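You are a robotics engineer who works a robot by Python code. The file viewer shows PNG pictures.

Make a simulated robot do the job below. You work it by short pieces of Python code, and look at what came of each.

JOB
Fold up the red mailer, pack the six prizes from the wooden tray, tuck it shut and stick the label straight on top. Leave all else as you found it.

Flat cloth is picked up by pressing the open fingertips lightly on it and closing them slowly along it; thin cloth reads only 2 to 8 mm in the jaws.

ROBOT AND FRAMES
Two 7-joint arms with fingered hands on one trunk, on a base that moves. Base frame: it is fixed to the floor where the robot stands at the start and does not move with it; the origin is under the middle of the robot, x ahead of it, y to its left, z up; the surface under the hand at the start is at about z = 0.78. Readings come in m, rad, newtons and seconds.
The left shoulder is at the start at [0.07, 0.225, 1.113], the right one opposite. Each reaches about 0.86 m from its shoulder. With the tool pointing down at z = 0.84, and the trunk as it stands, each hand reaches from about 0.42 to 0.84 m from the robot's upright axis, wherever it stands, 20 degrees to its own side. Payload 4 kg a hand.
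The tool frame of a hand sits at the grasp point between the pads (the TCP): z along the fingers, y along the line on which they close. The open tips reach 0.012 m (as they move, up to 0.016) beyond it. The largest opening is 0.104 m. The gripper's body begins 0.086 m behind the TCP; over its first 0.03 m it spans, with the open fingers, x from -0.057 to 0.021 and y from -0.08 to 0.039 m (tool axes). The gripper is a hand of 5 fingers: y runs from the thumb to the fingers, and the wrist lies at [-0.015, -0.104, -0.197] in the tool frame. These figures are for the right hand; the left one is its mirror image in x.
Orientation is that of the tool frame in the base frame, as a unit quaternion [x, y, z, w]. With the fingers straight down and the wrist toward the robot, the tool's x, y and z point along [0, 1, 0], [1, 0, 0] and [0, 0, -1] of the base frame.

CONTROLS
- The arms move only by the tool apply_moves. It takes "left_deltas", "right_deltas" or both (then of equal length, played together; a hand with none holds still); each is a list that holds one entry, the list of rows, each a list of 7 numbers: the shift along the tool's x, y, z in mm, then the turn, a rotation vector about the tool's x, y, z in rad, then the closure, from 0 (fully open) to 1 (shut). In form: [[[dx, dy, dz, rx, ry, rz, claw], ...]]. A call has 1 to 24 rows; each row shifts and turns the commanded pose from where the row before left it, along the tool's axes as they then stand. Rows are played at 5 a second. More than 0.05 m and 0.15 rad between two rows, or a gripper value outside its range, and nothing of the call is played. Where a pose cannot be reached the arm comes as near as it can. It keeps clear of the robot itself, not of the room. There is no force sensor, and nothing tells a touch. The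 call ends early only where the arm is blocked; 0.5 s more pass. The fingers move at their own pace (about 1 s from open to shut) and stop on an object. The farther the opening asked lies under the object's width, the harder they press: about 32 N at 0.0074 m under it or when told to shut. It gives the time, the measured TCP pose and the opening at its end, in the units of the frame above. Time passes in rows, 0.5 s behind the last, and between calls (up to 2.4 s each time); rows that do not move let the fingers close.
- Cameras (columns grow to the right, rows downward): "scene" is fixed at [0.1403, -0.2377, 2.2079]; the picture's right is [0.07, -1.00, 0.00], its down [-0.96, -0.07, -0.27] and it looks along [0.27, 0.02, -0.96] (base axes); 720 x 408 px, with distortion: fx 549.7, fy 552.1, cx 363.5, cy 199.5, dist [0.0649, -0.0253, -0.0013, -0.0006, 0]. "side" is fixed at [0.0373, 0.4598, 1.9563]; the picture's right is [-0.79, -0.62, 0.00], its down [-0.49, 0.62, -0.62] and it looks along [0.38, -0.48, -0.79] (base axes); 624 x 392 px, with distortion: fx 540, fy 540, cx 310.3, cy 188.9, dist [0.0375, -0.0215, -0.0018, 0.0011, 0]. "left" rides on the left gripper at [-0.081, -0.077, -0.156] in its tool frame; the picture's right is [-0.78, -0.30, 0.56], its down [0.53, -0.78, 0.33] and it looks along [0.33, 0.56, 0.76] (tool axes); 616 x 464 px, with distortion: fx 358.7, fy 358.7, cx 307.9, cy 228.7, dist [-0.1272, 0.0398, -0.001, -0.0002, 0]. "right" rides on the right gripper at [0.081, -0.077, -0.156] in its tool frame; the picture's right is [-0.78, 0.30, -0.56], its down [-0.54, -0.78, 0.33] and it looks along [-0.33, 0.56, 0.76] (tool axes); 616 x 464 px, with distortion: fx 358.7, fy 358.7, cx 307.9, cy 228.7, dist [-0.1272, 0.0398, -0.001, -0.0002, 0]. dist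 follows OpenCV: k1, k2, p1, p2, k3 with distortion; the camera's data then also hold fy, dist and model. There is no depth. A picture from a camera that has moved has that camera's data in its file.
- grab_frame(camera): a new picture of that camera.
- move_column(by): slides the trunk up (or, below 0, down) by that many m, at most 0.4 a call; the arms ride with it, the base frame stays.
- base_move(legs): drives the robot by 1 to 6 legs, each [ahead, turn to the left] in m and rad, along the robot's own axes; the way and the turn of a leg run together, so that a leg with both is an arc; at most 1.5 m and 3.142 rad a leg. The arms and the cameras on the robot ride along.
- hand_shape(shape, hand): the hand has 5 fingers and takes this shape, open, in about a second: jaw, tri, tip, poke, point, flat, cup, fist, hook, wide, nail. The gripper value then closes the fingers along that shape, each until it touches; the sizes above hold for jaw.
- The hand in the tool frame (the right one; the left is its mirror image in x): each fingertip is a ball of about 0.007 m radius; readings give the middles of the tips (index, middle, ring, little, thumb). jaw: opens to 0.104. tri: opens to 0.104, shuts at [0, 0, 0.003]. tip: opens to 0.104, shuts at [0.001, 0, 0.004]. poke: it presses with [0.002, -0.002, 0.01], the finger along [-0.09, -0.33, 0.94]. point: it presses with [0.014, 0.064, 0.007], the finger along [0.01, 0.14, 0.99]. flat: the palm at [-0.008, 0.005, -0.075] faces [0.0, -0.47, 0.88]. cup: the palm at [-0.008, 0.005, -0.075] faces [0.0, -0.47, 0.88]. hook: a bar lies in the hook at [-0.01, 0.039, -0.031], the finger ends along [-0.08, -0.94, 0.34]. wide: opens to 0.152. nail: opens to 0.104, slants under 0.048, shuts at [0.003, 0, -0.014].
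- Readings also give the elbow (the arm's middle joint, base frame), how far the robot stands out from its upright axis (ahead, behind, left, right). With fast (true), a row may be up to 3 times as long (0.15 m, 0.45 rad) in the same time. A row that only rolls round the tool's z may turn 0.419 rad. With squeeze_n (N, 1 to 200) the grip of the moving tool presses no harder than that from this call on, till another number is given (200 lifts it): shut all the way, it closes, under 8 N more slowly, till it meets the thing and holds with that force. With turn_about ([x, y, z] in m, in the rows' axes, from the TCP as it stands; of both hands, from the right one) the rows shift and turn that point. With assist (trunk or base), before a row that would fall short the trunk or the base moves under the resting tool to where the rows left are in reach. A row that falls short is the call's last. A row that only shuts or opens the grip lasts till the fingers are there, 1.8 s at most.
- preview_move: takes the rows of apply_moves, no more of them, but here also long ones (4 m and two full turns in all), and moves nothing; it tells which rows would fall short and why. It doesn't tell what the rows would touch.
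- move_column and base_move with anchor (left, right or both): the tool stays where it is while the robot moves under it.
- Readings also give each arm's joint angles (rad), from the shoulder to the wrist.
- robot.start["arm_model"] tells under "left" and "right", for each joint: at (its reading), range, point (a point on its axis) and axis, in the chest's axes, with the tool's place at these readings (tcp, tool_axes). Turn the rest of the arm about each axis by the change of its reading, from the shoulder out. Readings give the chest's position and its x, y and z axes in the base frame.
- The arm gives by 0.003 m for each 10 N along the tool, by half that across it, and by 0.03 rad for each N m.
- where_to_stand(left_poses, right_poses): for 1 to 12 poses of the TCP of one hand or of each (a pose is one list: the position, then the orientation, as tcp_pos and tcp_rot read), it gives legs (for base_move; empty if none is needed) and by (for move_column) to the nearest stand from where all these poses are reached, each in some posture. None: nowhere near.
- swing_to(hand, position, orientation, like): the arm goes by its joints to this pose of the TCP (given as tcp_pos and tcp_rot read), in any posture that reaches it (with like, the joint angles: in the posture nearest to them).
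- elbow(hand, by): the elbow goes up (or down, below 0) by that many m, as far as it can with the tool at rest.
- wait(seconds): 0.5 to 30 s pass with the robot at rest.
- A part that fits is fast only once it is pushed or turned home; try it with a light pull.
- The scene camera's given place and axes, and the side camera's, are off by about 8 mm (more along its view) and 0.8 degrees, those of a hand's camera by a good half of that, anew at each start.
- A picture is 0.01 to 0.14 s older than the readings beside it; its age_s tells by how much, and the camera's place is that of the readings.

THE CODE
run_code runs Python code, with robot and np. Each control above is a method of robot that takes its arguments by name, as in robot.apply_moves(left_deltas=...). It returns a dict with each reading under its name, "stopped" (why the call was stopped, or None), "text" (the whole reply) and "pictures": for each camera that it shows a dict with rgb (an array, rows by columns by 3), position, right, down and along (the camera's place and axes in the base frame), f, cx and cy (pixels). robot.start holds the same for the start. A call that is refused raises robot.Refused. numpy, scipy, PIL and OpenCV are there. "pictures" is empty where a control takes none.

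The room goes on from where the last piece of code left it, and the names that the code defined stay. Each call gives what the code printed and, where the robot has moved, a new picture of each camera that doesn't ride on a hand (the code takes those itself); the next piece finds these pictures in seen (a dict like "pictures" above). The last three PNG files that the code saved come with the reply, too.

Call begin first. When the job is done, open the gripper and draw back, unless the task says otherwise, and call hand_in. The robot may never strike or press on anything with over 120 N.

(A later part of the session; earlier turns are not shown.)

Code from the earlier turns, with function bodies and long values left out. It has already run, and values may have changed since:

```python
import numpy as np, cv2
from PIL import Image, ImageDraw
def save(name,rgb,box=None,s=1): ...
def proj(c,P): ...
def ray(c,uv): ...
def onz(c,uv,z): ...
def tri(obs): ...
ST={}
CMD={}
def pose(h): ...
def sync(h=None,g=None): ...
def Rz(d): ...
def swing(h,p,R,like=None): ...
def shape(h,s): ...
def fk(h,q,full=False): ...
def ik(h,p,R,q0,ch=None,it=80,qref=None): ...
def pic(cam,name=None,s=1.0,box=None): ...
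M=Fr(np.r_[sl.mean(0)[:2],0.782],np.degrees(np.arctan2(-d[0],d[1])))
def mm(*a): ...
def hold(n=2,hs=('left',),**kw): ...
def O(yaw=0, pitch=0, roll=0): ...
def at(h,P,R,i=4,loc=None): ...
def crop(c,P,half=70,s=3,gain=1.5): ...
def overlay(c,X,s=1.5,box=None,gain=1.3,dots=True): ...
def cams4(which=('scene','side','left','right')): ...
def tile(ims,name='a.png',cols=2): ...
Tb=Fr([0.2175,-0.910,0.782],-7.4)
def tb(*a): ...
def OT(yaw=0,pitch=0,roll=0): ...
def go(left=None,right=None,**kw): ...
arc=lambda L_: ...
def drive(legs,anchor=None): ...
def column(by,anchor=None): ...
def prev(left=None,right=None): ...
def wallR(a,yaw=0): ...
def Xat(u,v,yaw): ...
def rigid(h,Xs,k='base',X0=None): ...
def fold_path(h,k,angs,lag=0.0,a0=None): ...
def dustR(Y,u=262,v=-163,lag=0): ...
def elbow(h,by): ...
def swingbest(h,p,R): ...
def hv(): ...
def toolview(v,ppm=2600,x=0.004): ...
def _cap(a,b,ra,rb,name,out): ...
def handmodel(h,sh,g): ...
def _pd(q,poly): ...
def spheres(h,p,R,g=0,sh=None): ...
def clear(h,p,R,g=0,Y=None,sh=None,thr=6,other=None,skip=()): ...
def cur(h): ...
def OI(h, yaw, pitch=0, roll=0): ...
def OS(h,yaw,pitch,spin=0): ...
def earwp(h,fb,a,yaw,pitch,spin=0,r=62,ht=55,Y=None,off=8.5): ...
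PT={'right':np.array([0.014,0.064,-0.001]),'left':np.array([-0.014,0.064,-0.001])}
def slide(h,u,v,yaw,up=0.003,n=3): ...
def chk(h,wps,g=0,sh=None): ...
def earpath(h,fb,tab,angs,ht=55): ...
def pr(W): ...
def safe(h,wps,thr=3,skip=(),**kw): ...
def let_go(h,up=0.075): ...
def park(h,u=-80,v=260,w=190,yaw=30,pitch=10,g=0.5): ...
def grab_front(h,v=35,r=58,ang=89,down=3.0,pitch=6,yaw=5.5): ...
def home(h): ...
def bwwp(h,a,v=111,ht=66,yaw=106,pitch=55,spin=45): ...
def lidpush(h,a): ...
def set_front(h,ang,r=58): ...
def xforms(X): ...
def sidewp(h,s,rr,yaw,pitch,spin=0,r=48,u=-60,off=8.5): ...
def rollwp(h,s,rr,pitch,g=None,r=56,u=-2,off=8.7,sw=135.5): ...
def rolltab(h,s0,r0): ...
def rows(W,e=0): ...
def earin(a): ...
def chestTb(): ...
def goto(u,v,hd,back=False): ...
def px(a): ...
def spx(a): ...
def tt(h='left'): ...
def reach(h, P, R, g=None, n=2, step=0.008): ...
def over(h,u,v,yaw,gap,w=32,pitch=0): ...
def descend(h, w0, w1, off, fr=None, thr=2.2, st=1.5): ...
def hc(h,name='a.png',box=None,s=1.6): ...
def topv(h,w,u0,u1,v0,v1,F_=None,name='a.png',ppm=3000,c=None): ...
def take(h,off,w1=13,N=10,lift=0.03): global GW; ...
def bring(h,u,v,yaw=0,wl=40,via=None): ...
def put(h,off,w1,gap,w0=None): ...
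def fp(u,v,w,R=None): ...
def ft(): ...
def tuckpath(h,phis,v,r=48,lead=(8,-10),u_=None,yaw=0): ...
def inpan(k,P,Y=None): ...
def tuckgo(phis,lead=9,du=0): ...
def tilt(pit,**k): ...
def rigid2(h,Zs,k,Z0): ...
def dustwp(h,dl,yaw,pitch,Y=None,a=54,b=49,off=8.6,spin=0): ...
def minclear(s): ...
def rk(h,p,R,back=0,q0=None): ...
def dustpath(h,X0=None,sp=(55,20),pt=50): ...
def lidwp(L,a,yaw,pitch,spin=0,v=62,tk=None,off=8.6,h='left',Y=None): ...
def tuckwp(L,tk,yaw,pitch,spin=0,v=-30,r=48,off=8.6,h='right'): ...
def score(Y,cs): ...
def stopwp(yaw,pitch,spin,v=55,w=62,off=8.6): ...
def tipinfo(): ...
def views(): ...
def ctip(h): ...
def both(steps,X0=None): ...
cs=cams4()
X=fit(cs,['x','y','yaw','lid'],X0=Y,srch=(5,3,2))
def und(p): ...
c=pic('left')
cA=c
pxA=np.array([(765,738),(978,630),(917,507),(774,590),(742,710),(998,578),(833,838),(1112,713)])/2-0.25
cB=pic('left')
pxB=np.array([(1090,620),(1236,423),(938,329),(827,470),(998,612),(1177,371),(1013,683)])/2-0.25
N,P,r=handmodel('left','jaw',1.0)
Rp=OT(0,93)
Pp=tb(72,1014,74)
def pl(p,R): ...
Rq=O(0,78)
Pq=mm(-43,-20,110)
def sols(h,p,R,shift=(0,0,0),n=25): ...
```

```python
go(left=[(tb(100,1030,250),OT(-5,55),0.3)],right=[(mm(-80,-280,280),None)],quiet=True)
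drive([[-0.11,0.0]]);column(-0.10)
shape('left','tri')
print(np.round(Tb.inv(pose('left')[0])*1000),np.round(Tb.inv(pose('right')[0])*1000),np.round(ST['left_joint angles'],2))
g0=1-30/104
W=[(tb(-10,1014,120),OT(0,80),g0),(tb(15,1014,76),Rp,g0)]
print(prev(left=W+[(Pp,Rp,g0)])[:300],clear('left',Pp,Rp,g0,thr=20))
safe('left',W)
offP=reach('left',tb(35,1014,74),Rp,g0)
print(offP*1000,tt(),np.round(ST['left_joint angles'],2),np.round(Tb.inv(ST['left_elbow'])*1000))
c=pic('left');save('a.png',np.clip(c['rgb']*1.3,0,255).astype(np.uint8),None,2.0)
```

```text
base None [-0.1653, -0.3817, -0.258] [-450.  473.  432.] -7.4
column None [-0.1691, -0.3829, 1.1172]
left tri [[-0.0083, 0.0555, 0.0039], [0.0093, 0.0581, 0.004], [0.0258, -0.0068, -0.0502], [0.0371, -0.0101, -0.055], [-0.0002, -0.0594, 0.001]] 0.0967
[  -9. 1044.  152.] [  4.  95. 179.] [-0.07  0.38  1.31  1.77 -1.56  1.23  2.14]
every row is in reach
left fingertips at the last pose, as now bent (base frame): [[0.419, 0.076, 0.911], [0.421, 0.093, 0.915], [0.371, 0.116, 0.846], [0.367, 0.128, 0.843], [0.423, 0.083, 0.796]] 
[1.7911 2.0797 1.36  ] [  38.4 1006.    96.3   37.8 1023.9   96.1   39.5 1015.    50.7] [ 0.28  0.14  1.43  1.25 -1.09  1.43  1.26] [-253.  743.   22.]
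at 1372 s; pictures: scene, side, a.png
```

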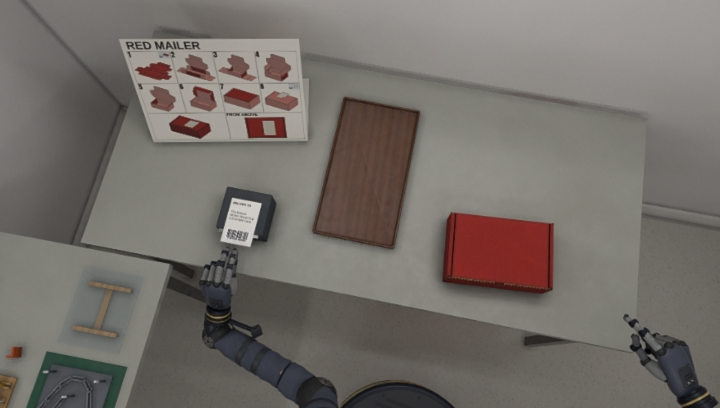

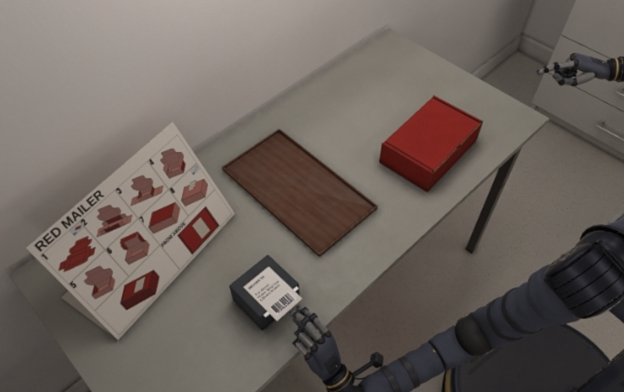

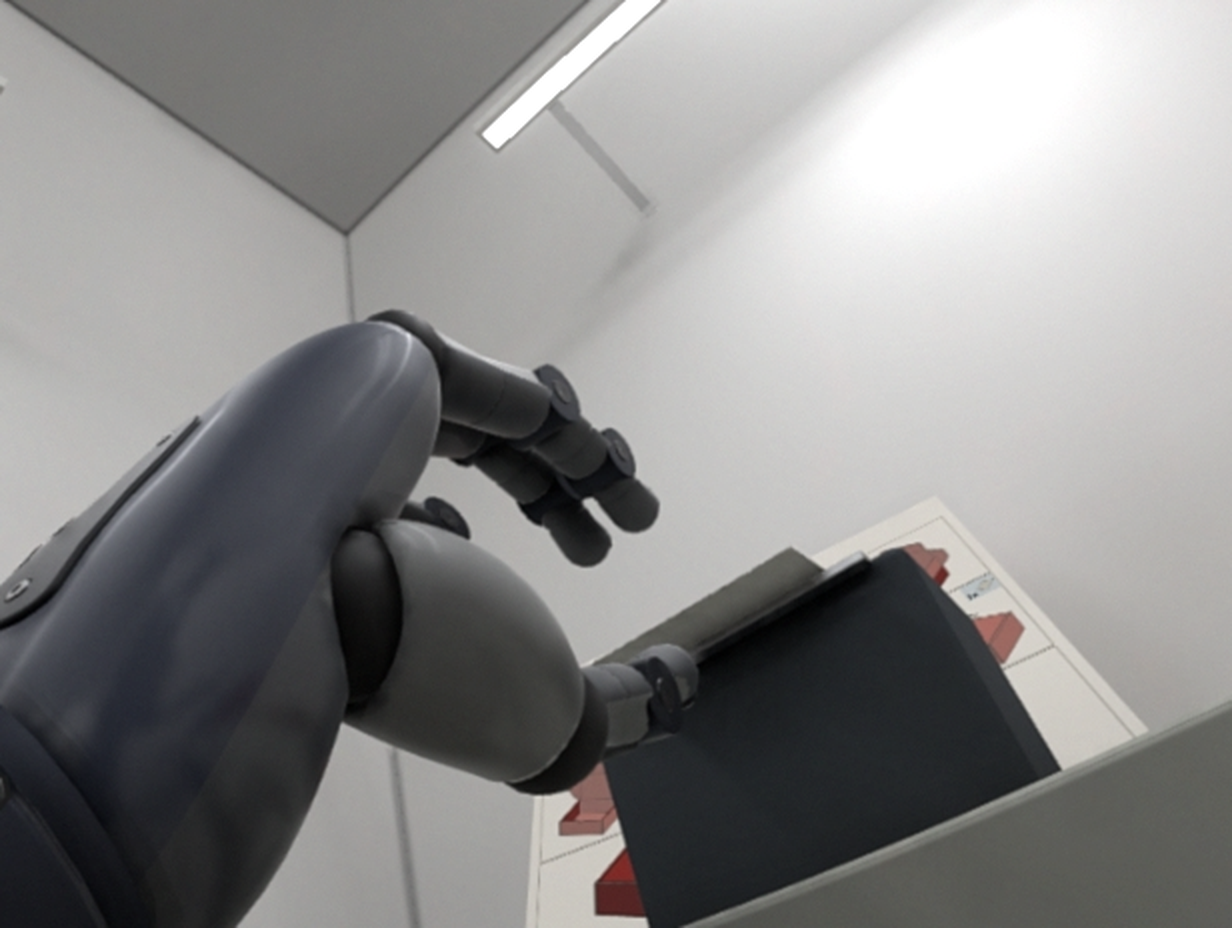

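```python
cC=c
r=tri([(cA,pxA[1]),(cB,pxB[1]),(cC,np.array([791,547])/2-.25)]);print(np.round(Tb.inv(r[0])*1000,1),r[1])
print(np.round(proj(cC,np.array([tb(60.5,976.2,74),tb(60.5,1014,74),tb(84.5,963.6,74)]))*2+.5))
go(left=[(tb(55,1014,74)+offP,Rp,1-22/104)],step=0.006,quiet=True)
offP=reach('left',tb(70.5,1014,74),Rp,step=0.004);print(offP*1000,tt())
Rm=Tb.R.T@pose('left')[1];print(np.round(Rm,3))
c=pic('left');o=np.clip(c['rgb']*1.4,0,255).astype(np.uint8).copy()
for q in proj(c,np.array([tb(60.5,976.2,74),tb(60.5,1014,74),tb(84.5,963.6,74)])): cv2.circle(o,(int(round(q[0])),int(round(q[1]))),1,(0,255,0),-1)
save('a.png',o,(200,170,560,440),3.0)
```

```text
[ 60.8 976.3  73.6] [array([-0.1,  0.8]), array([-0.3, -0.4]), array([ 0.1, -0.4])]
[[790. 544.]
 [676. 612.]
 [859. 545.]]
[0.3596 3.1866 2.72  ] [  72.6 1006.    92.9   72.9 1023.    93.9   73.6 1014.6   54.5]
[[ 0.004 -0.051  0.999]
 [ 1.    -0.002 -0.004]
 [ 0.002  0.999  0.051]]
at 1377 s; pictures: scene, side, a.png
```

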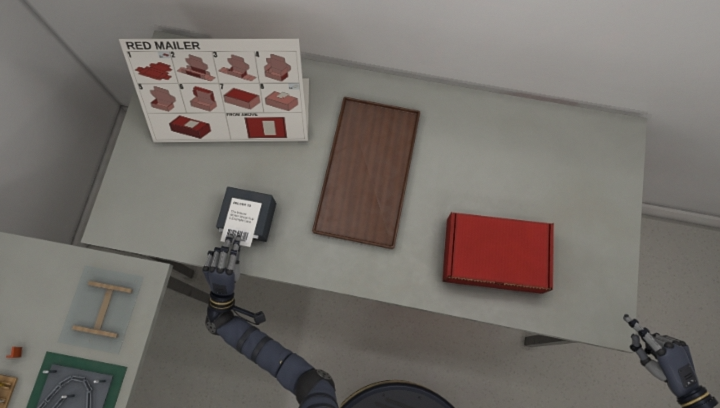

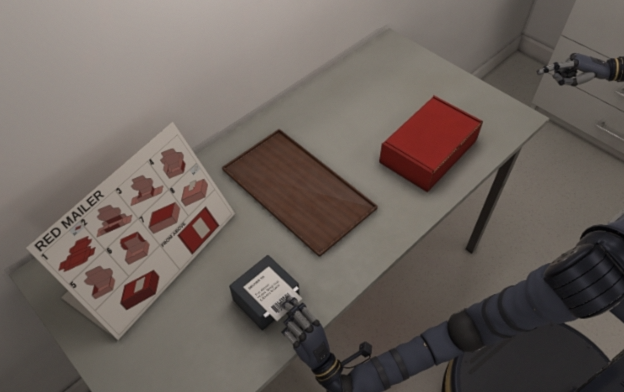

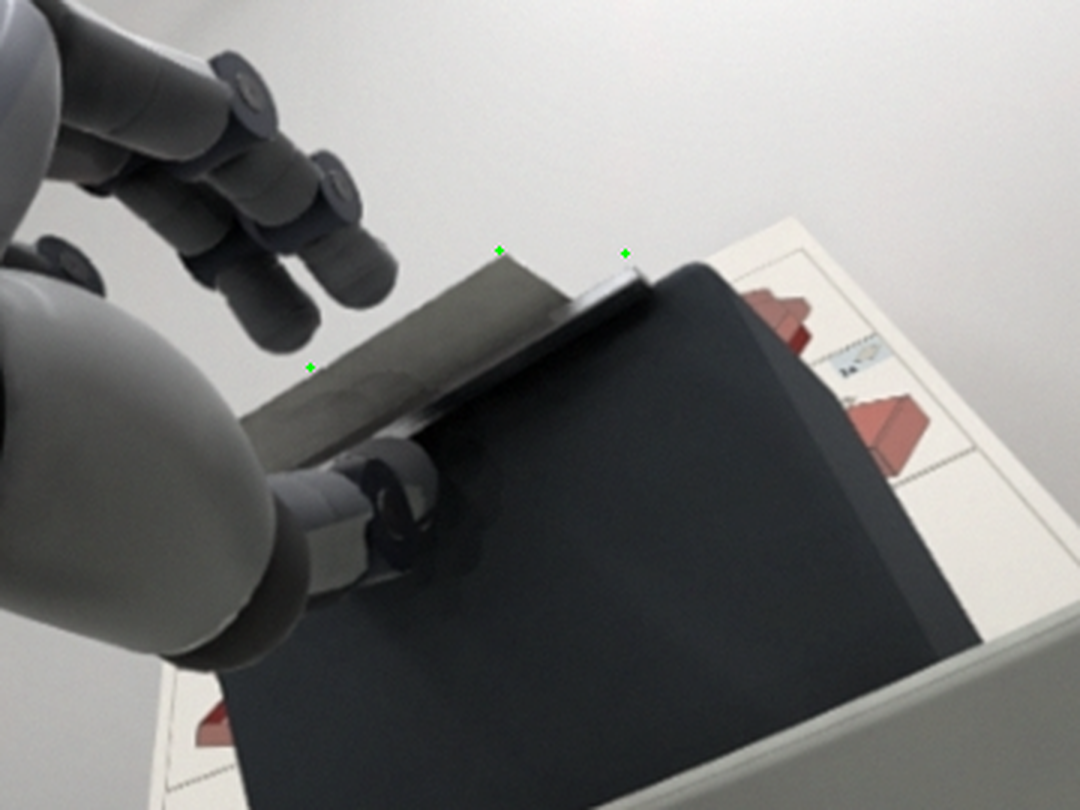

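```python
s0=pic('side');sc0=pic('scene')
go(left=[(CMD['left'][0]+[0,0,-0.0005],None)],quiet=True)
go(left=[(None,None,1.0)],squeeze_n=14,quiet=True);hold(4,('left',));print(ST['left_finger_gap'],tt(),np.round(np.array(ST['left_fingertips'])[[0,1,4]]*1000,1))
def lv(c): return np.array(Image.fromarray(np.clip(c['rgb']*1.4,0,255).astype(np.uint8)).crop((220,200,560,440)).resize((680,480),Image.LANCZOS))
c1=pic('left');PG=pose('left')
c0=CMD['left'][0].copy()
go(left=[(c0+Tb.R@[-0.004,0,0.001],None),(c0+Tb.R@[-0.012,0,0.003],None)],step=0.002,quiet=True);hold(2,('left',));print(ST['left_finger_gap'],tt(),(pose('left')[0]-CMD['left'][0])*1000)
c2=pic('left');s1=pic('side')
tile([lv(c1),lv(c2),crop(s0,tb(120,1014,60),55,5),crop(s1,tb(120,1014,60),55,5)])
```

```text
0.0 [  73.3 1005.1   78.6   72.5 1022.8   79.3   71.  1014.3   69. ] [[-9.1  2.5  3.9]
 [ 8.6  3.2  3.1]
 [ 0.1 -7.   1.1]]
0.0 [  60.4 1005.    80.4   59.4 1024.2   83.    59.2 1016.    71.5] [-0.8711 -1.2066 -0.82  ]
at 1383 s; pictures: scene, side, a.png
```

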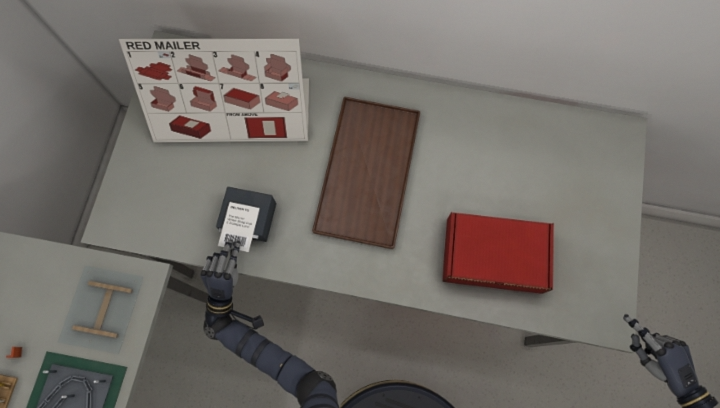

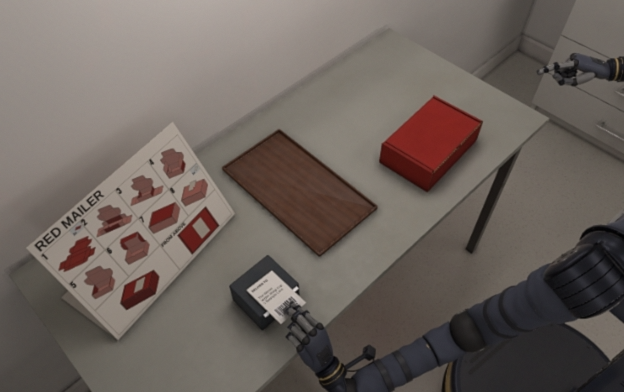

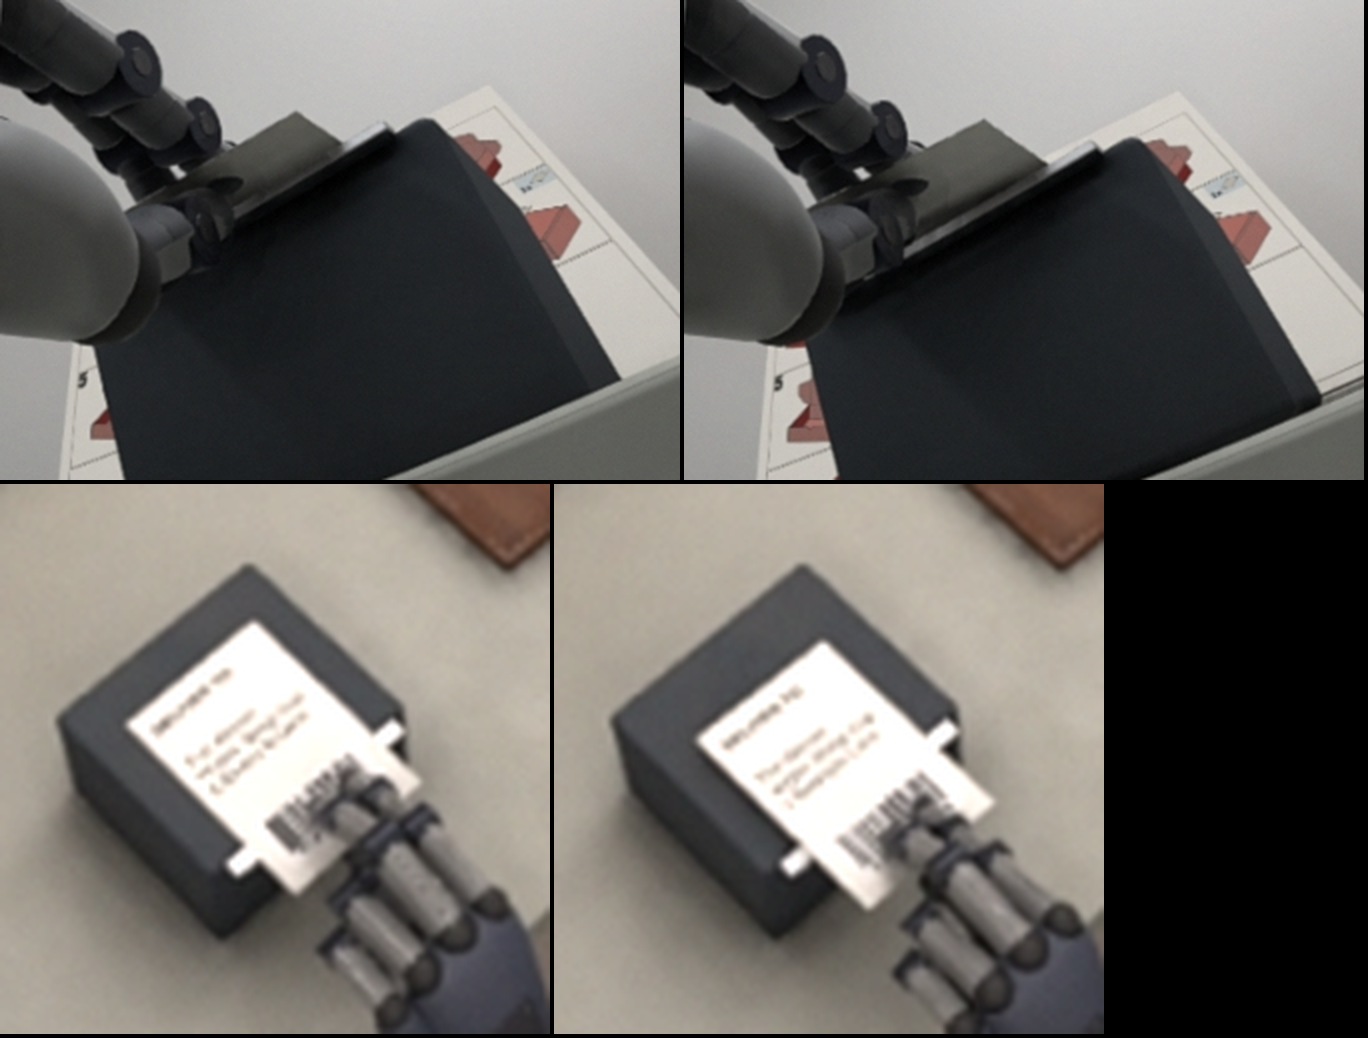

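```python
c0=CMD['left'][0].copy()
go(left=[(c0+Tb.R@[-0.008,0,0.012],None),(c0+Tb.R@[-0.02,0,0.05],None),(c0+Tb.R@[-0.02,0,0.11],None)],step=0.005,quiet=True);hold(3,('left',))
print(ST['left_finger_gap'],np.round(np.array(ST['left_fingertips'])[[0,1,4]]*1000,1))
c2=pic('left');s1=pic('side');sc1=pic('scene');Pc=pose('left')[0]+Tb.R@[0.04,0,0]
tile([np.array(Image.fromarray(np.clip(c2['rgb']*1.2,0,255).astype(np.uint8)).resize((924,696),Image.LANCZOS)),crop(s1,Pc,55,4,1.1),crop(sc1,Pc,55,4,1.1)],cols=3)
```

```text
0.0 [[-10.9   1.9   2.8]
 [  7.2   4.2   3. ]
 [ -1.1  -7.3   1.7]]
at 1389 s; pictures: scene, side, a.png
```

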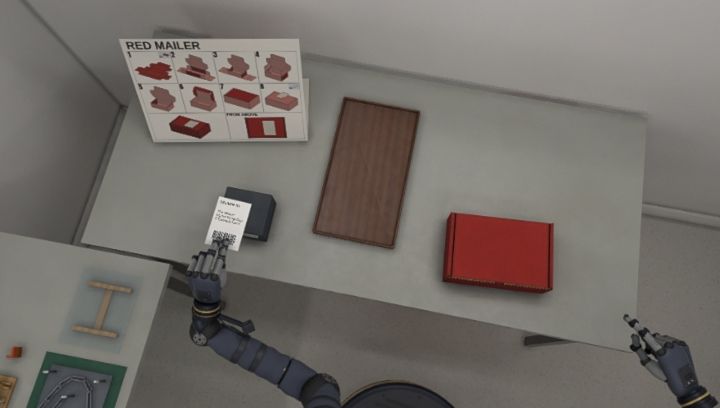

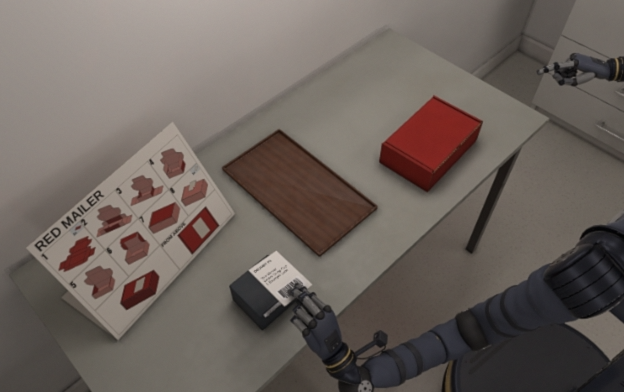

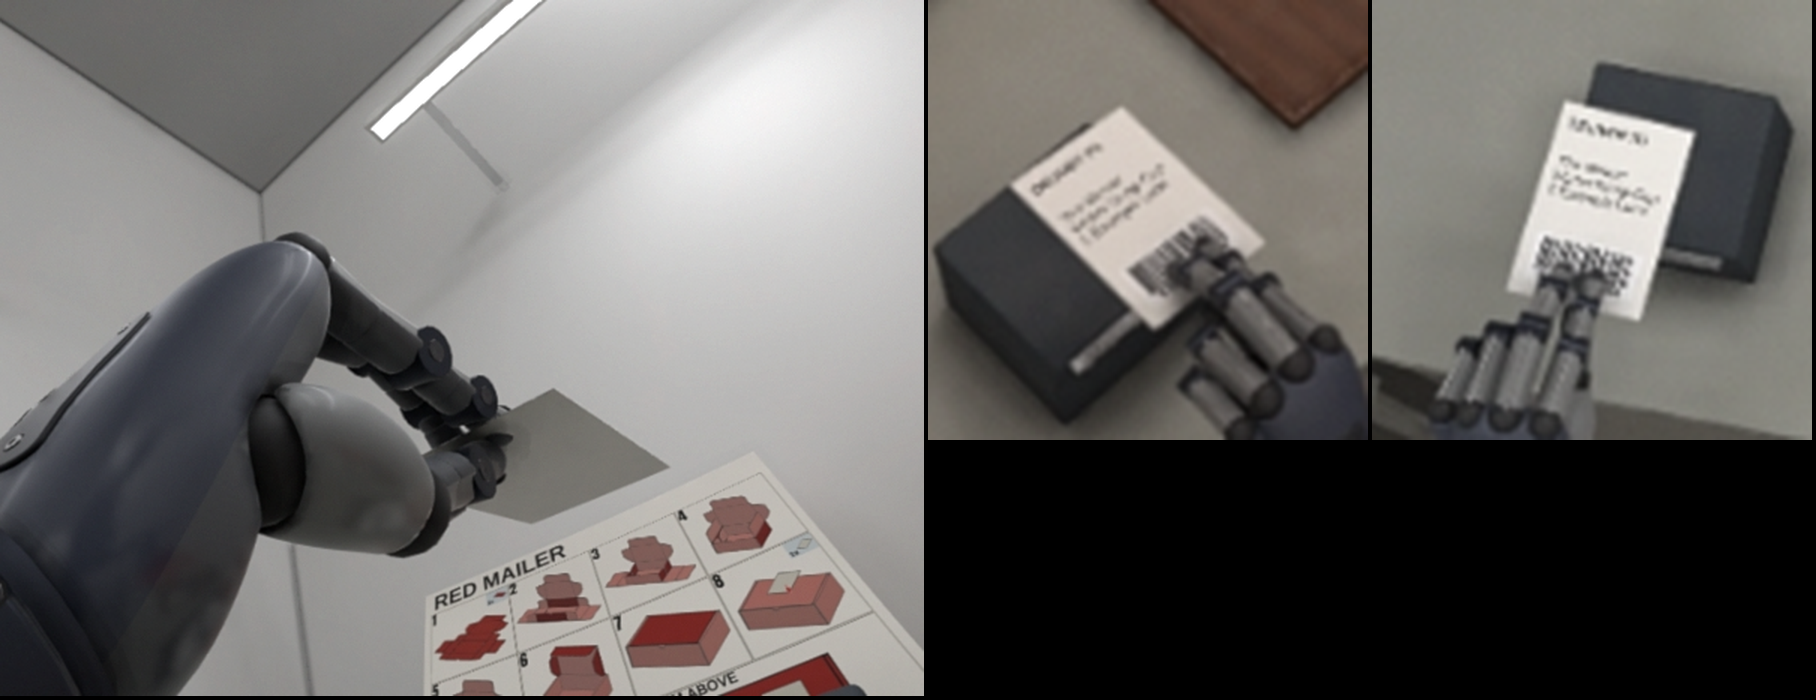

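```python
bx,by,bh=ST['robot x, y, heading'];b0=np.array([bx,by,0]);hd0=np.degrees(bh)
def virt(p,R,u,v,hd,dz=0):
    b1=tb(u,v,0);b1[2]=dz/1000;Q=Rz(hd0)@Rz(hd+Tb.yaw).T
    return b0+Q@(p-b1),Q@R
qL0=np.array([-0.2,0.4,0.6,1.3,-0.2,1.1,0.7]);qR0=np.array([0.5,0.6,-0.6,1.5,1.2,-0.8,-0.6])
Rq=O(0,78);Pq=mm(-43,-20,110)
Rf=OS('right',65,25,0);Pf=at('right',mm(48,-20,92),Rf,loc=PT['right'])
print(clear('right',Pf,Rf,0,thr=10,sh='point',other=spheres('left',Pq,Rq,1,'tri')))
for u,v,hd in((-450,473,-7),(-450,473,-30),(-470,380,-25),(-470,300,-15),(-470,250,-8),(-470,200,0),(-430,250,-8)):
    s=''
    for dz in (0,60):
        p,R=virt(Pq,Rq,u,v,hd,dz);q,e,m,J=ik('left',p,R,qL0);p2,R2=virt(Pf,Rf,u,v,hd,dz);q2,e2,m2,J2=ik('right',p2,R2,qR0)
        s+=' | dz%d L e%.3f m%.2f %s R e%.3f m%.2f'%(dz,e,m,np.round(q,1),e2,m2)
    print(u,v,hd,s)
print(ST['stands out'])
```

```text
thb1/lid:0 thbT/lid:0 idxT/lid:2 mid2/lid:2 midT/lid:2 rng2/lid:5 rngT/lid:5
-450 473 -7  | dz0 L e0.000 m0.31 [ 0.4 -0.1 -1.   1.4  1.5  1.2 -1.5] R e0.000 m0.71 | dz60 L e0.000 m0.29 [ 0.4 -0.1 -1.   1.2  1.4  1.3 -1.3] R e0.000 m0.62
-450 473 -30  | dz0 L e0.000 m0.50 [ 0.1  0.1 -0.6  1.7  1.3  1.2 -1.6] R e0.064 m0.18 | dz60 L e0.000 m0.49 [ 0.1  0.1 -0.6  1.5  1.2  1.2 -1.4] R e0.080 m0.19
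-470 380 -25  | dz0 L e0.000 m0.59 [ 0.   0.2 -0.5  1.8  1.4  1.  -1.5] R e0.049 m0.01 | dz60 L e0.000 m0.58 [ 0.   0.2 -0.5  1.6  1.2  1.1 -1.3] R e0.069 m0.14
-470 300 -15  | dz0 L e0.000 m0.60 [ 0.   0.2 -0.4  1.9  1.4  0.8 -1.4] R e0.004 m0.11 | dz60 L e0.000 m0.61 [ 0.   0.2 -0.5  1.7  1.2  0.9 -1.2] R e0.026 m0.16
-470 250 -8  | dz0 L e0.000 m0.55 [ 0.   0.1 -0.4  1.8  1.3  0.6 -1.3] R e0.000 m0.31 | dz60 L e0.000 m0.60 [ 0.   0.2 -0.5  1.7  1.1  0.8 -1.1] R e0.001 m0.21
-470 200 0  | dz0 L e0.000 m0.42 [ 0.   0.  -0.3  1.8  1.   0.4 -1.1] R e0.000 m0.46 | dz60 L e0.000 m0.56 [ 0.   0.2 -0.4  1.6  1.   0.6 -0.9] R e0.000 m0.40
-430 250 -8  | dz0 L e0.000 m0.57 [-0.1  0.2 -0.4  1.9  1.3  0.7 -1.4] R e0.000 m0.46 | dz60 L e0.000 m0.62 [-0.1  0.2 -0.5  1.8  1.1  0.8 -1.1] R e0.000 m0.41
[0.544, 0.27, 0.65, 0.61]
at 1389 s; pictures: none, as the robot has not moved
```

```python
Rf=OS('right',65,5,0);Pf=at('right',mm(48,-20,92),Rf,loc=PT['right'])
print(clear('right',Pf,Rf,0,thr=10,sh='point',other=spheres('left',Pq,Rq,1,'tri')))
carry=[(tb(60,900,230),OT(0,75),1),(tb(70,700,230),OT(0,70),1),(tb(90,500,200),OT(2,70),1),(mm(-43,-20,160),O(0,74),1),(Pq,Rq,1)]
print(prev(left=carry))
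print(prev(right=[(Pf+M.R@[0,-0.1,0.1],Rf,0),(Pf,Rf,0)])[:300])
print(robot.where_to_stand(left_poses=[pl(Pq,Rq),pl(mm(-100,-20,105),Rq),pl(mm(-43,-20,160),Rq)],right_poses=[pl(Pf,Rf)])['text'])
```

```text
idxT/lid:1
every row is in reach
left fingertips at the last pose, as now bent (base frame): [[0.391, -0.6, 0.893], [0.391, -0.582, 0.895], [0.323, -0.561, 0.9], [0.32, -0.549, 0.9], [0.388, -0.59, 0.884]]
every row is in reach
right fingertips at the last pose, as now bent (base frame): [[0.479, -0.592, 0.873], [0.466, -0.67, 0.925], [0.477, -0.68, 0.929], [0.488, -0.685, 0.933], [0.459, -0.621, 0.897]]
legs: [[0.15, 0.0]]
by: 0.0
at 1389 s; pictures: scene, side
```

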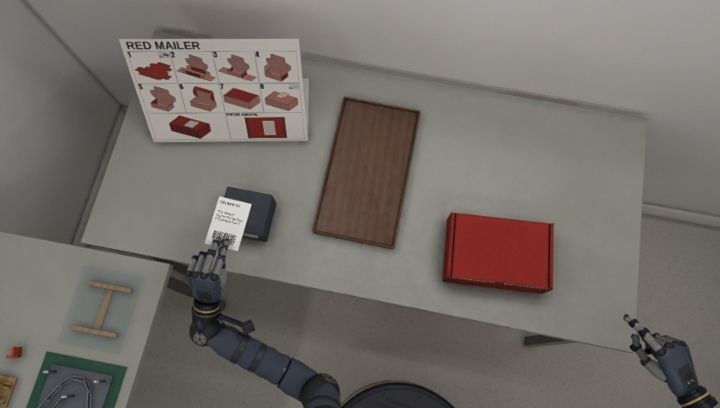

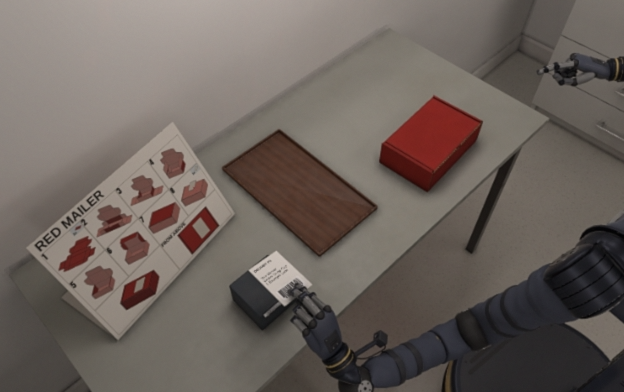

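```python
print(prev(left=carry+[(mm(-110,-20,105),Rq,0.85)])[:200])
safe('left',carry[:4],step=0.015,astep=0.06)
print(ST['left_finger_gap'],np.round(np.array(ST['left_fingertips'])[[0,1,4]]*1000,1),np.round(ST['left_joint angles'],2),np.round(Tb.inv(ST['left_elbow'])*1000))
safe('right',[(mm(-10,-200,200),OS('right',55,10,0),0)])
hold(2,('right',))
cs=cams4()
tile([overlay(cs[0],X,3,'auto',dots=False),overlay(cs[1],X,3,'auto',dots=False),overlay(cs[2],X,1.2,dots=False),overlay(cs[3],X,1.2)])
```

```text
every row is in reach
left fingertips at the last pose, as now bent (base frame): [[0.324, -0.596, 0.888], [0.325, -0.578, 0.89], [0.256, -0.557, 0.895], [0.253, -0.545, 0.895], [0.321, -0.587, 0.879]
STOPPED None ["left hand out of reach, approached as far as the arm can: row 1 (row 1: the arm would meet the robot's body; short by 0.004 m and 0.0 rad)"]
left p [ 0.3745 -0.2538  1.0056] err mm [-13.  319.4  60.3] rot err [ 0.2  3.6 -4.3] gap 0.0 q [-0.162, -0.168, 0.187, 2.482, -2.866, 0.452, 2.794] t 1395.0
Traceback (most recent call last):
  File "code197", line 3, in <module>
    safe('left',carry[:4],step=0.015,astep=0.06)
    ~~~~^^^^^^^^^^^^^^^^^^^^^^^^^^^^^^^^^^^^^^^^
Halt: move
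at 1395 s; pictures: scene, side
```

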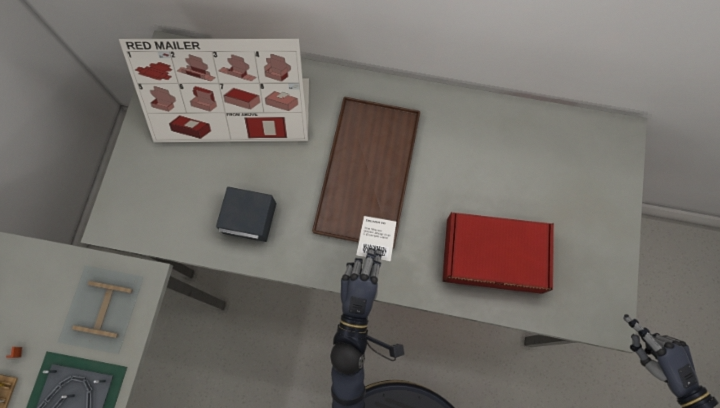

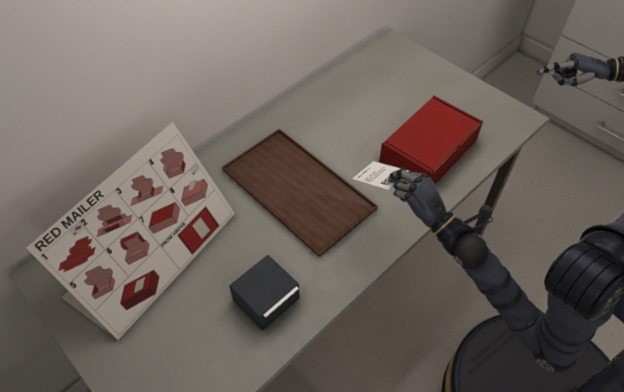

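```python
print(CMD['left'][0],pose('left')[0]);sync();print(CMD['left'])
print(np.round(Tb.inv(pose('left')[0])*1000))
q=np.array([0.4,-0.1,-1.0,1.4,1.5,1.2,-1.5])
for p,R in((Pq,Rq),(mm(-43,-20,160),O(0,74)),(tb(110,480,220),OT(2,70)),(tb(110,600,270),OT(0,68)),(tb(110,680,290),OT(0,68))):
    q,e,m,J=ik('left',p,R,q);print(np.round(q,2),round(e,3),round(m,2),np.round(Tb.inv(J[3])*1000))
for s in sols('left',tb(110,600,270),OT(0,68),n=20): print(s)
```

```text
[ 0.3745 -0.2538  1.0056] [ 0.3745 -0.2538  1.0056]
[array([ 0.3745, -0.2538,  1.0056]), array([[ 0.1292,  0.3387,  0.932 ],
       [ 0.9916, -0.0418, -0.1223],
       [-0.0025,  0.94  , -0.3413]]), 1.0]
[ 71. 671. 224.]
[ 0.43 -0.09 -1.03  1.37  1.47  1.23 -1.52] 0.0 0.32 [-215.  623.   38.]
[ 0.48 -0.08 -1.02  1.54  1.65  1.22 -1.75] 0.0 0.32 [-202.  622.   45.]
[ 0.38  0.25 -0.85  2.13  2.02  1.15 -2.07] 0.0 0.38 [-214.  737.   36.]
[ 0.53  0.78 -0.77  2.41  2.46  1.26 -1.95] 0.0 0.1 [-192.  890.  128.]
[ 0.63  1.23 -0.83  2.47  2.6   1.22 -1.59] 0.0 0.05 [-232.  980.  240.]
(0.1, [0.6, 0.8, -0.8, 2.4, 2.5, 1.3, -1.9], [-186.0, 897.0, 139.0])
(0.1, [0.6, 0.8, -0.9, 2.4, -0.7, -1.3, 1.3], [-181.0, 902.0, 150.0])
(0.1, [0.5, 0.8, -0.8, 2.4, 2.5, 1.3, -1.9], [-191.0, 891.0, 129.0])
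at 1395 s; pictures: none, as the robot has not moved
```

```python
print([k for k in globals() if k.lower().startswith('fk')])
Pt,Rt=mm(-43,30,260),O(0,70)
qc=np.array(ST['left_joint angles'])
qt,e,m,J=ik('left',Pt,Rt,np.array([0.5,0.1,-1.0,1.9,-1.3,-1.2,1.2]));print(np.round(qt,2),e,m,np.round(Tb.inv(J[3])*1000))
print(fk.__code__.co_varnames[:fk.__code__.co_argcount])
for t in np.linspace(0,1,7):
    r=fk('left',qc+(qt-qc)*t);print(round(t,2),np.round(Tb.inv(r[0])*1000),np.round(Tb.R.T@r[1][:,2],2),np.round(Tb.inv(r[2][3])*1000) if len(r)>2 else '')
```

```text
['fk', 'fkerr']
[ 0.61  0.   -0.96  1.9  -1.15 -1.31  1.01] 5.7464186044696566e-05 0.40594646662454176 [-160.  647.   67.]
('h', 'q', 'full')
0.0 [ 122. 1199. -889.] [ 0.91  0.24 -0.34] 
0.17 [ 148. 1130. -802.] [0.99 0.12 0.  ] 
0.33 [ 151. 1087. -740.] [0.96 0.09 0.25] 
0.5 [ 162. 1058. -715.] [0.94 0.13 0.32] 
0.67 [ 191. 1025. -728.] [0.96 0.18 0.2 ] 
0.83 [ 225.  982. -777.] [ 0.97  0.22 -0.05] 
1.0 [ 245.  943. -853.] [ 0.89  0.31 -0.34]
at 1395 s; pictures: none, as the robot has not moved
```

```python
swing('left',Pt,Rt,[float(a) for a in qt])
print(ST['left_finger_gap'],np.round(np.array(ST['left_fingertips'])[[0,1,4]]*1000,1),np.round(Tb.inv(ST['left_elbow'])*1000))
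print(prev(left=[(mm(-43,-20,160),O(0,74),1),(Pq,Rq,1),(mm(-110,-20,105),Rq,0.85)])[:200])
save('a.png',np.clip(pic('left')['rgb']*1.3,0,255).astype(np.uint8),None,1.3)
```

```text
Traceback (most recent call last):
  File "code200", line 2, in <module>
    swing('left',Pt,Rt,[float(a) for a in qt])
    ~~~~~^^^^^^^^^^^^^^^^^^^^^^^^^^^^^^^^^^^^^
Refused: it found no way there; nothing moved
at 1395 s; pictures: scene, side
```

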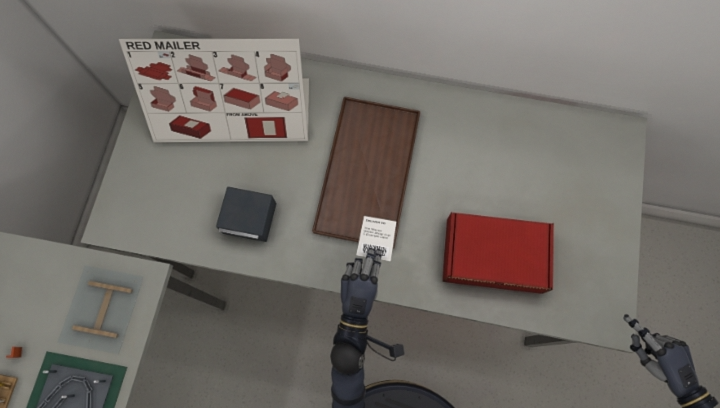

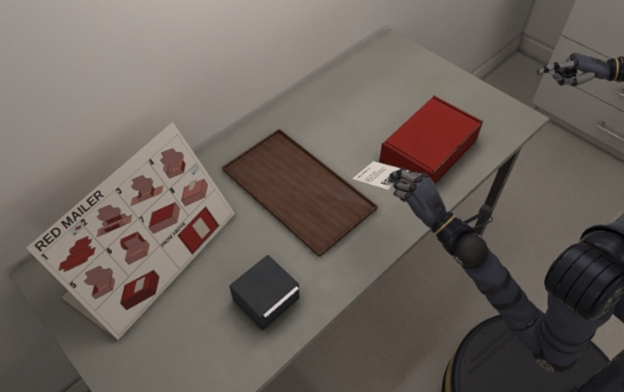

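```python
print(np.round(Tb.inv(ST['left_elbow'])*1000))
safe('left',[(tb(150,720,240),OT(0,70)),(tb(200,740,250),OT(0,68))],step=0.012)
print(np.round(ST['left_joint angles'],2),np.round(Tb.inv(ST['left_elbow'])*1000),ST['left_finger_gap'])
for s in sols('left',CMD['left'][0],CMD['left'][1],n=30): print(s)
```

```text
[-389.  639.    8.]
[ 0.3  -0.01  0.39  2.1  -2.68  0.61  2.7 ] [-242.  675.   19.] 0.0
(0.42, [0.8, 1.3, -1.1, 2.1, -0.7, -1.0, 1.9], [-228.0, 985.0, 262.0])
(0.42, [0.7, 1.2, -0.9, 2.1, -0.7, -0.9, 1.8], [-233.0, 982.0, 245.0])
(0.42, [0.4, 1.1, -0.6, 2.1, -0.7, -0.8, 1.7], [-244.0, 971.0, 204.0])
at 1398 s; pictures: scene, side
```

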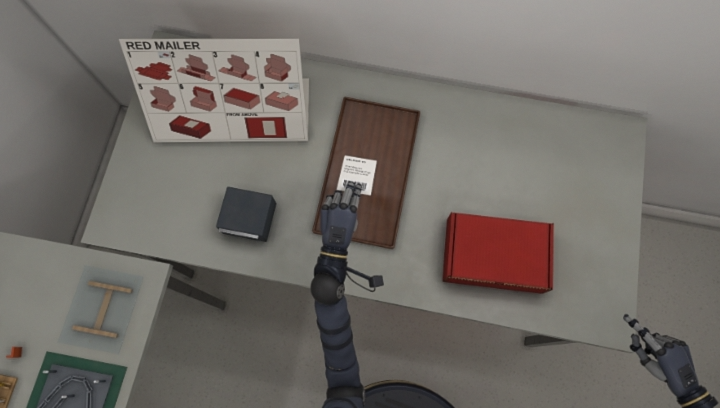

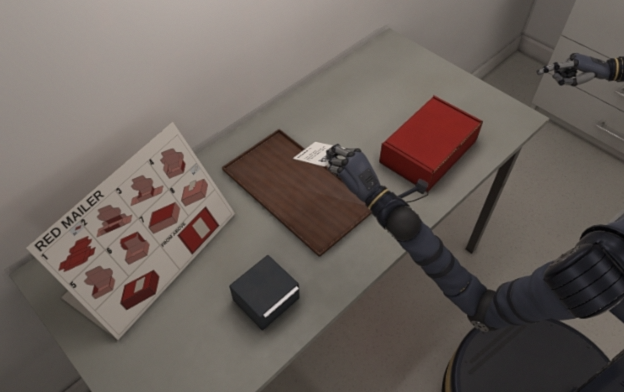

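```python
Pt,Rt=tb(200,720,300),OT(0,75)
qt,e,m,J=ik('left',Pt,Rt,np.array([0.2,0.6,-0.3,2.1,-0.4,-0.6,0.9]),qref=np.array([0.2,0.5,-0.3,2.1,-0.4,-0.6,0.9]));print(np.round(qt,2),e,m,np.round(Tb.inv(J[3])*1000))
qc=np.array(ST['left_joint angles'])
for t in np.linspace(0,1,6):
    r=fk('left',qc+(qt-qc)*t);print(round(t,2),np.round(r[0]*1000),np.round(r[1][:,2],2))
swing('left',Pt,Rt,[float(a) for a in qt])
print(ST['left_finger_gap'],np.round(np.array(ST['left_fingertips'])[[0,1,4]]*1000,1),np.round(Tb.inv(ST['left_elbow'])*1000))
print(prev(left=[(tb(170,520,240),OT(2,72),1),(mm(-43,-20,160),O(0,74),1),(Pq,Rq,1),(mm(-110,-20,105),Rq,0.85)])[:200])
```

```text
[ 0.26  0.59 -0.06  2.12 -0.44 -0.55  0.93] 2.7529046638575563e-05 0.3980821526023983 [-240.  858.   72.]
0.0 [613. 350. -79.] [ 0.92  0.12 -0.37]
0.2 [600. 313.  -3.] [ 1.    0.04 -0.07]
0.4 [578. 302.  47.] [0.99 0.   0.14]
0.6 [573. 312.  62.] [0.98 0.04 0.19]
0.8 [591. 326.  36.] [0.99 0.1  0.04]
1.0 [615. 328. -31.] [ 0.96  0.12 -0.26]
Traceback (most recent call last):
  File "code202", line 7, in <module>
    swing('left',Pt,Rt,[float(a) for a in qt])
    ~~~~~^^^^^^^^^^^^^^^^^^^^^^^^^^^^^^^^^^^^^
Refused: it found no way there; nothing moved
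at 1398 s; pictures: scene, side
```

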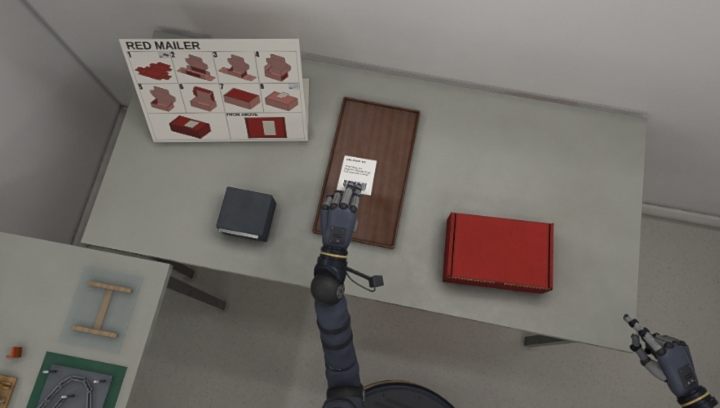

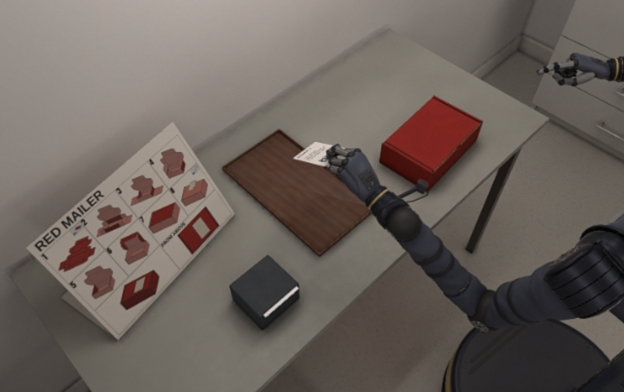

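```python
qc=np.array(ST['left_joint angles']);p_c,R_c=fk('left',qc)[:2];pw,Rw=pose('left')
Q=Rw@R_c.T;o=pw-Q@p_c
def fkw(q):
    p,R=fk('left',q)[:2];return o+Q@p,Q@R
def conew(a0,a1,n):
    W=[]
    for q5 in np.linspace(a0,a1,n+1)[1:]:
        q=qc.copy();q[4]=q5;q[6]=qc[6]-(q5-qc[4])*0.9;W.append(fkw(q))
    return W
W=conew(qc[4],1.7,16)
for p,R in W[::2]: print(np.round(Tb.inv(p)*1000),np.round(Tb.R.T@R[:,2],2),np.round(Tb.R.T@R[:,1],2))
for i in range(4):
    go(left=[(p,R) for p,R in W[i*4:i*4+4]],step=0.02,astep=0.09,quiet=True);print(np.round(ST['left_joint angles'],2),np.round(Tb.inv(ST['left_elbow'])*1000))
print(ST['left_finger_gap'],np.round(np.array(ST['left_fingertips'])[[0,1,4]]*1000,1))
```

```text
[195. 713. 268.] [ 0.95 -0.09 -0.3 ] [ 0.29 -0.09  0.95]
[168. 673. 315.] [ 0.97 -0.25 -0.07] [ 0.02 -0.19  0.98]
[127. 663. 369.] [ 0.92 -0.31  0.23] [-0.29 -0.16  0.94]
[ 83. 690. 416.] [ 0.82 -0.24  0.52] [-0.54 -0.05  0.84]
[ 49. 745. 441.] [ 0.72 -0.02  0.69] [-0.69  0.09  0.72]
[ 37. 815. 437.] [0.68 0.25 0.69] [-0.73  0.23  0.64]
[ 52. 874. 404.] [0.72 0.46 0.51] [-0.68  0.39  0.62]
[ 90. 905. 353.] [0.83 0.51 0.24] [-0.53  0.57  0.63]
[ 0.19  0.71 -0.05  2.09 -1.95 -0.19  2.46] [-260.  888.   88.]
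[ 0.19  0.76 -0.1   2.09 -2.18 -0.84  2.62] [-258.  906.  101.]
[ 0.19  0.44  0.11  2.1  -1.97 -1.    2.45] [-261.  821.   46.]
[ 0.23  0.23  0.24  2.1  -1.34 -0.86  1.94] [-250.  755.   24.]
0.0 [[-9.1  3.1  3.5]
 [ 9.1  4.3  2.3]
 [ 0.3 -7.1  2.4]]
at 1406 s; pictures: scene, side
```

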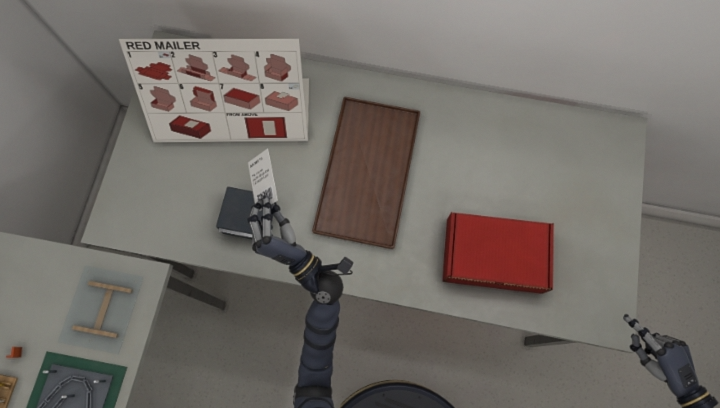

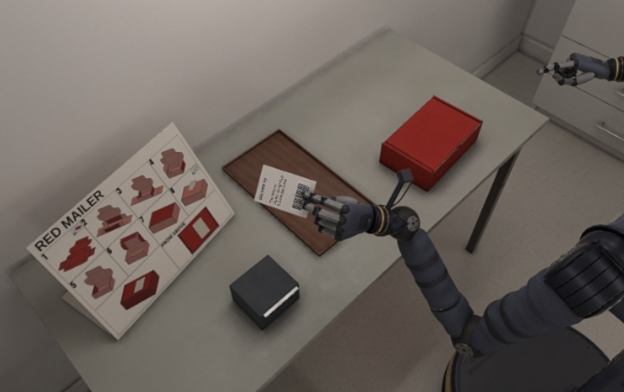

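```python
for wp in [(tb(170,780,320),OT(15,88)),(tb(190,620,280),OT(8,80)),(tb(170,480,230),OT(4,76)),(mm(-43,-20,165),O(0,75))]:
    safe('left',[wp],step=0.015,astep=0.07);print(np.round(ST['left_joint angles'],2),np.round(Tb.inv(ST['left_elbow'])*1000))
print(ST['left_finger_gap'],np.round(np.array(ST['left_fingertips'])[[0,1,4]]*1000,1))
print(prev(left=[(Pq,Rq,1),(mm(-110,-20,105),Rq,0.85)])[:200])
safe('right',[(mm(-10,-200,200),OS('right',55,10,0),0)])
hold(2,('right',))
cs=cams4()
tile([overlay(cs[0],X,3,'auto',dots=False),overlay(cs[1],X,3,'auto',dots=False),overlay(cs[2],X,1.2,dots=False),overlay(cs[3],X,1.2)])
```

```text
[ 0.16  0.58 -0.01  2.12 -1.08 -0.61  1.35] [-266.  860.   63.]
[ 0.34  0.34 -0.37  2.07 -1.06 -0.76  1.11] [-217.  776.   41.]
[ 0.46  0.22 -0.78  1.92 -1.23 -1.03  1.22] [-188.  726.   46.]
[ 0.54 -0.04 -1.09  1.56 -1.42 -1.29  1.39] [-181.  634.   52.]
0.0 [[-9.1  1.9  4.4]
 [ 9.6  4.3  3. ]
 [ 0.3 -7.1  2.4]]
every row is in reach
left fingertips at the last pose, as now bent (base frame): [[0.327, -0.591, 0.89], [0.327, -0.572, 0.892], [0.259, -0.554, 0.898], [0.255, -0.541, 0.898], [0.323, -0.582, 0.881]
at 1420 s; pictures: scene, side, a.png
```

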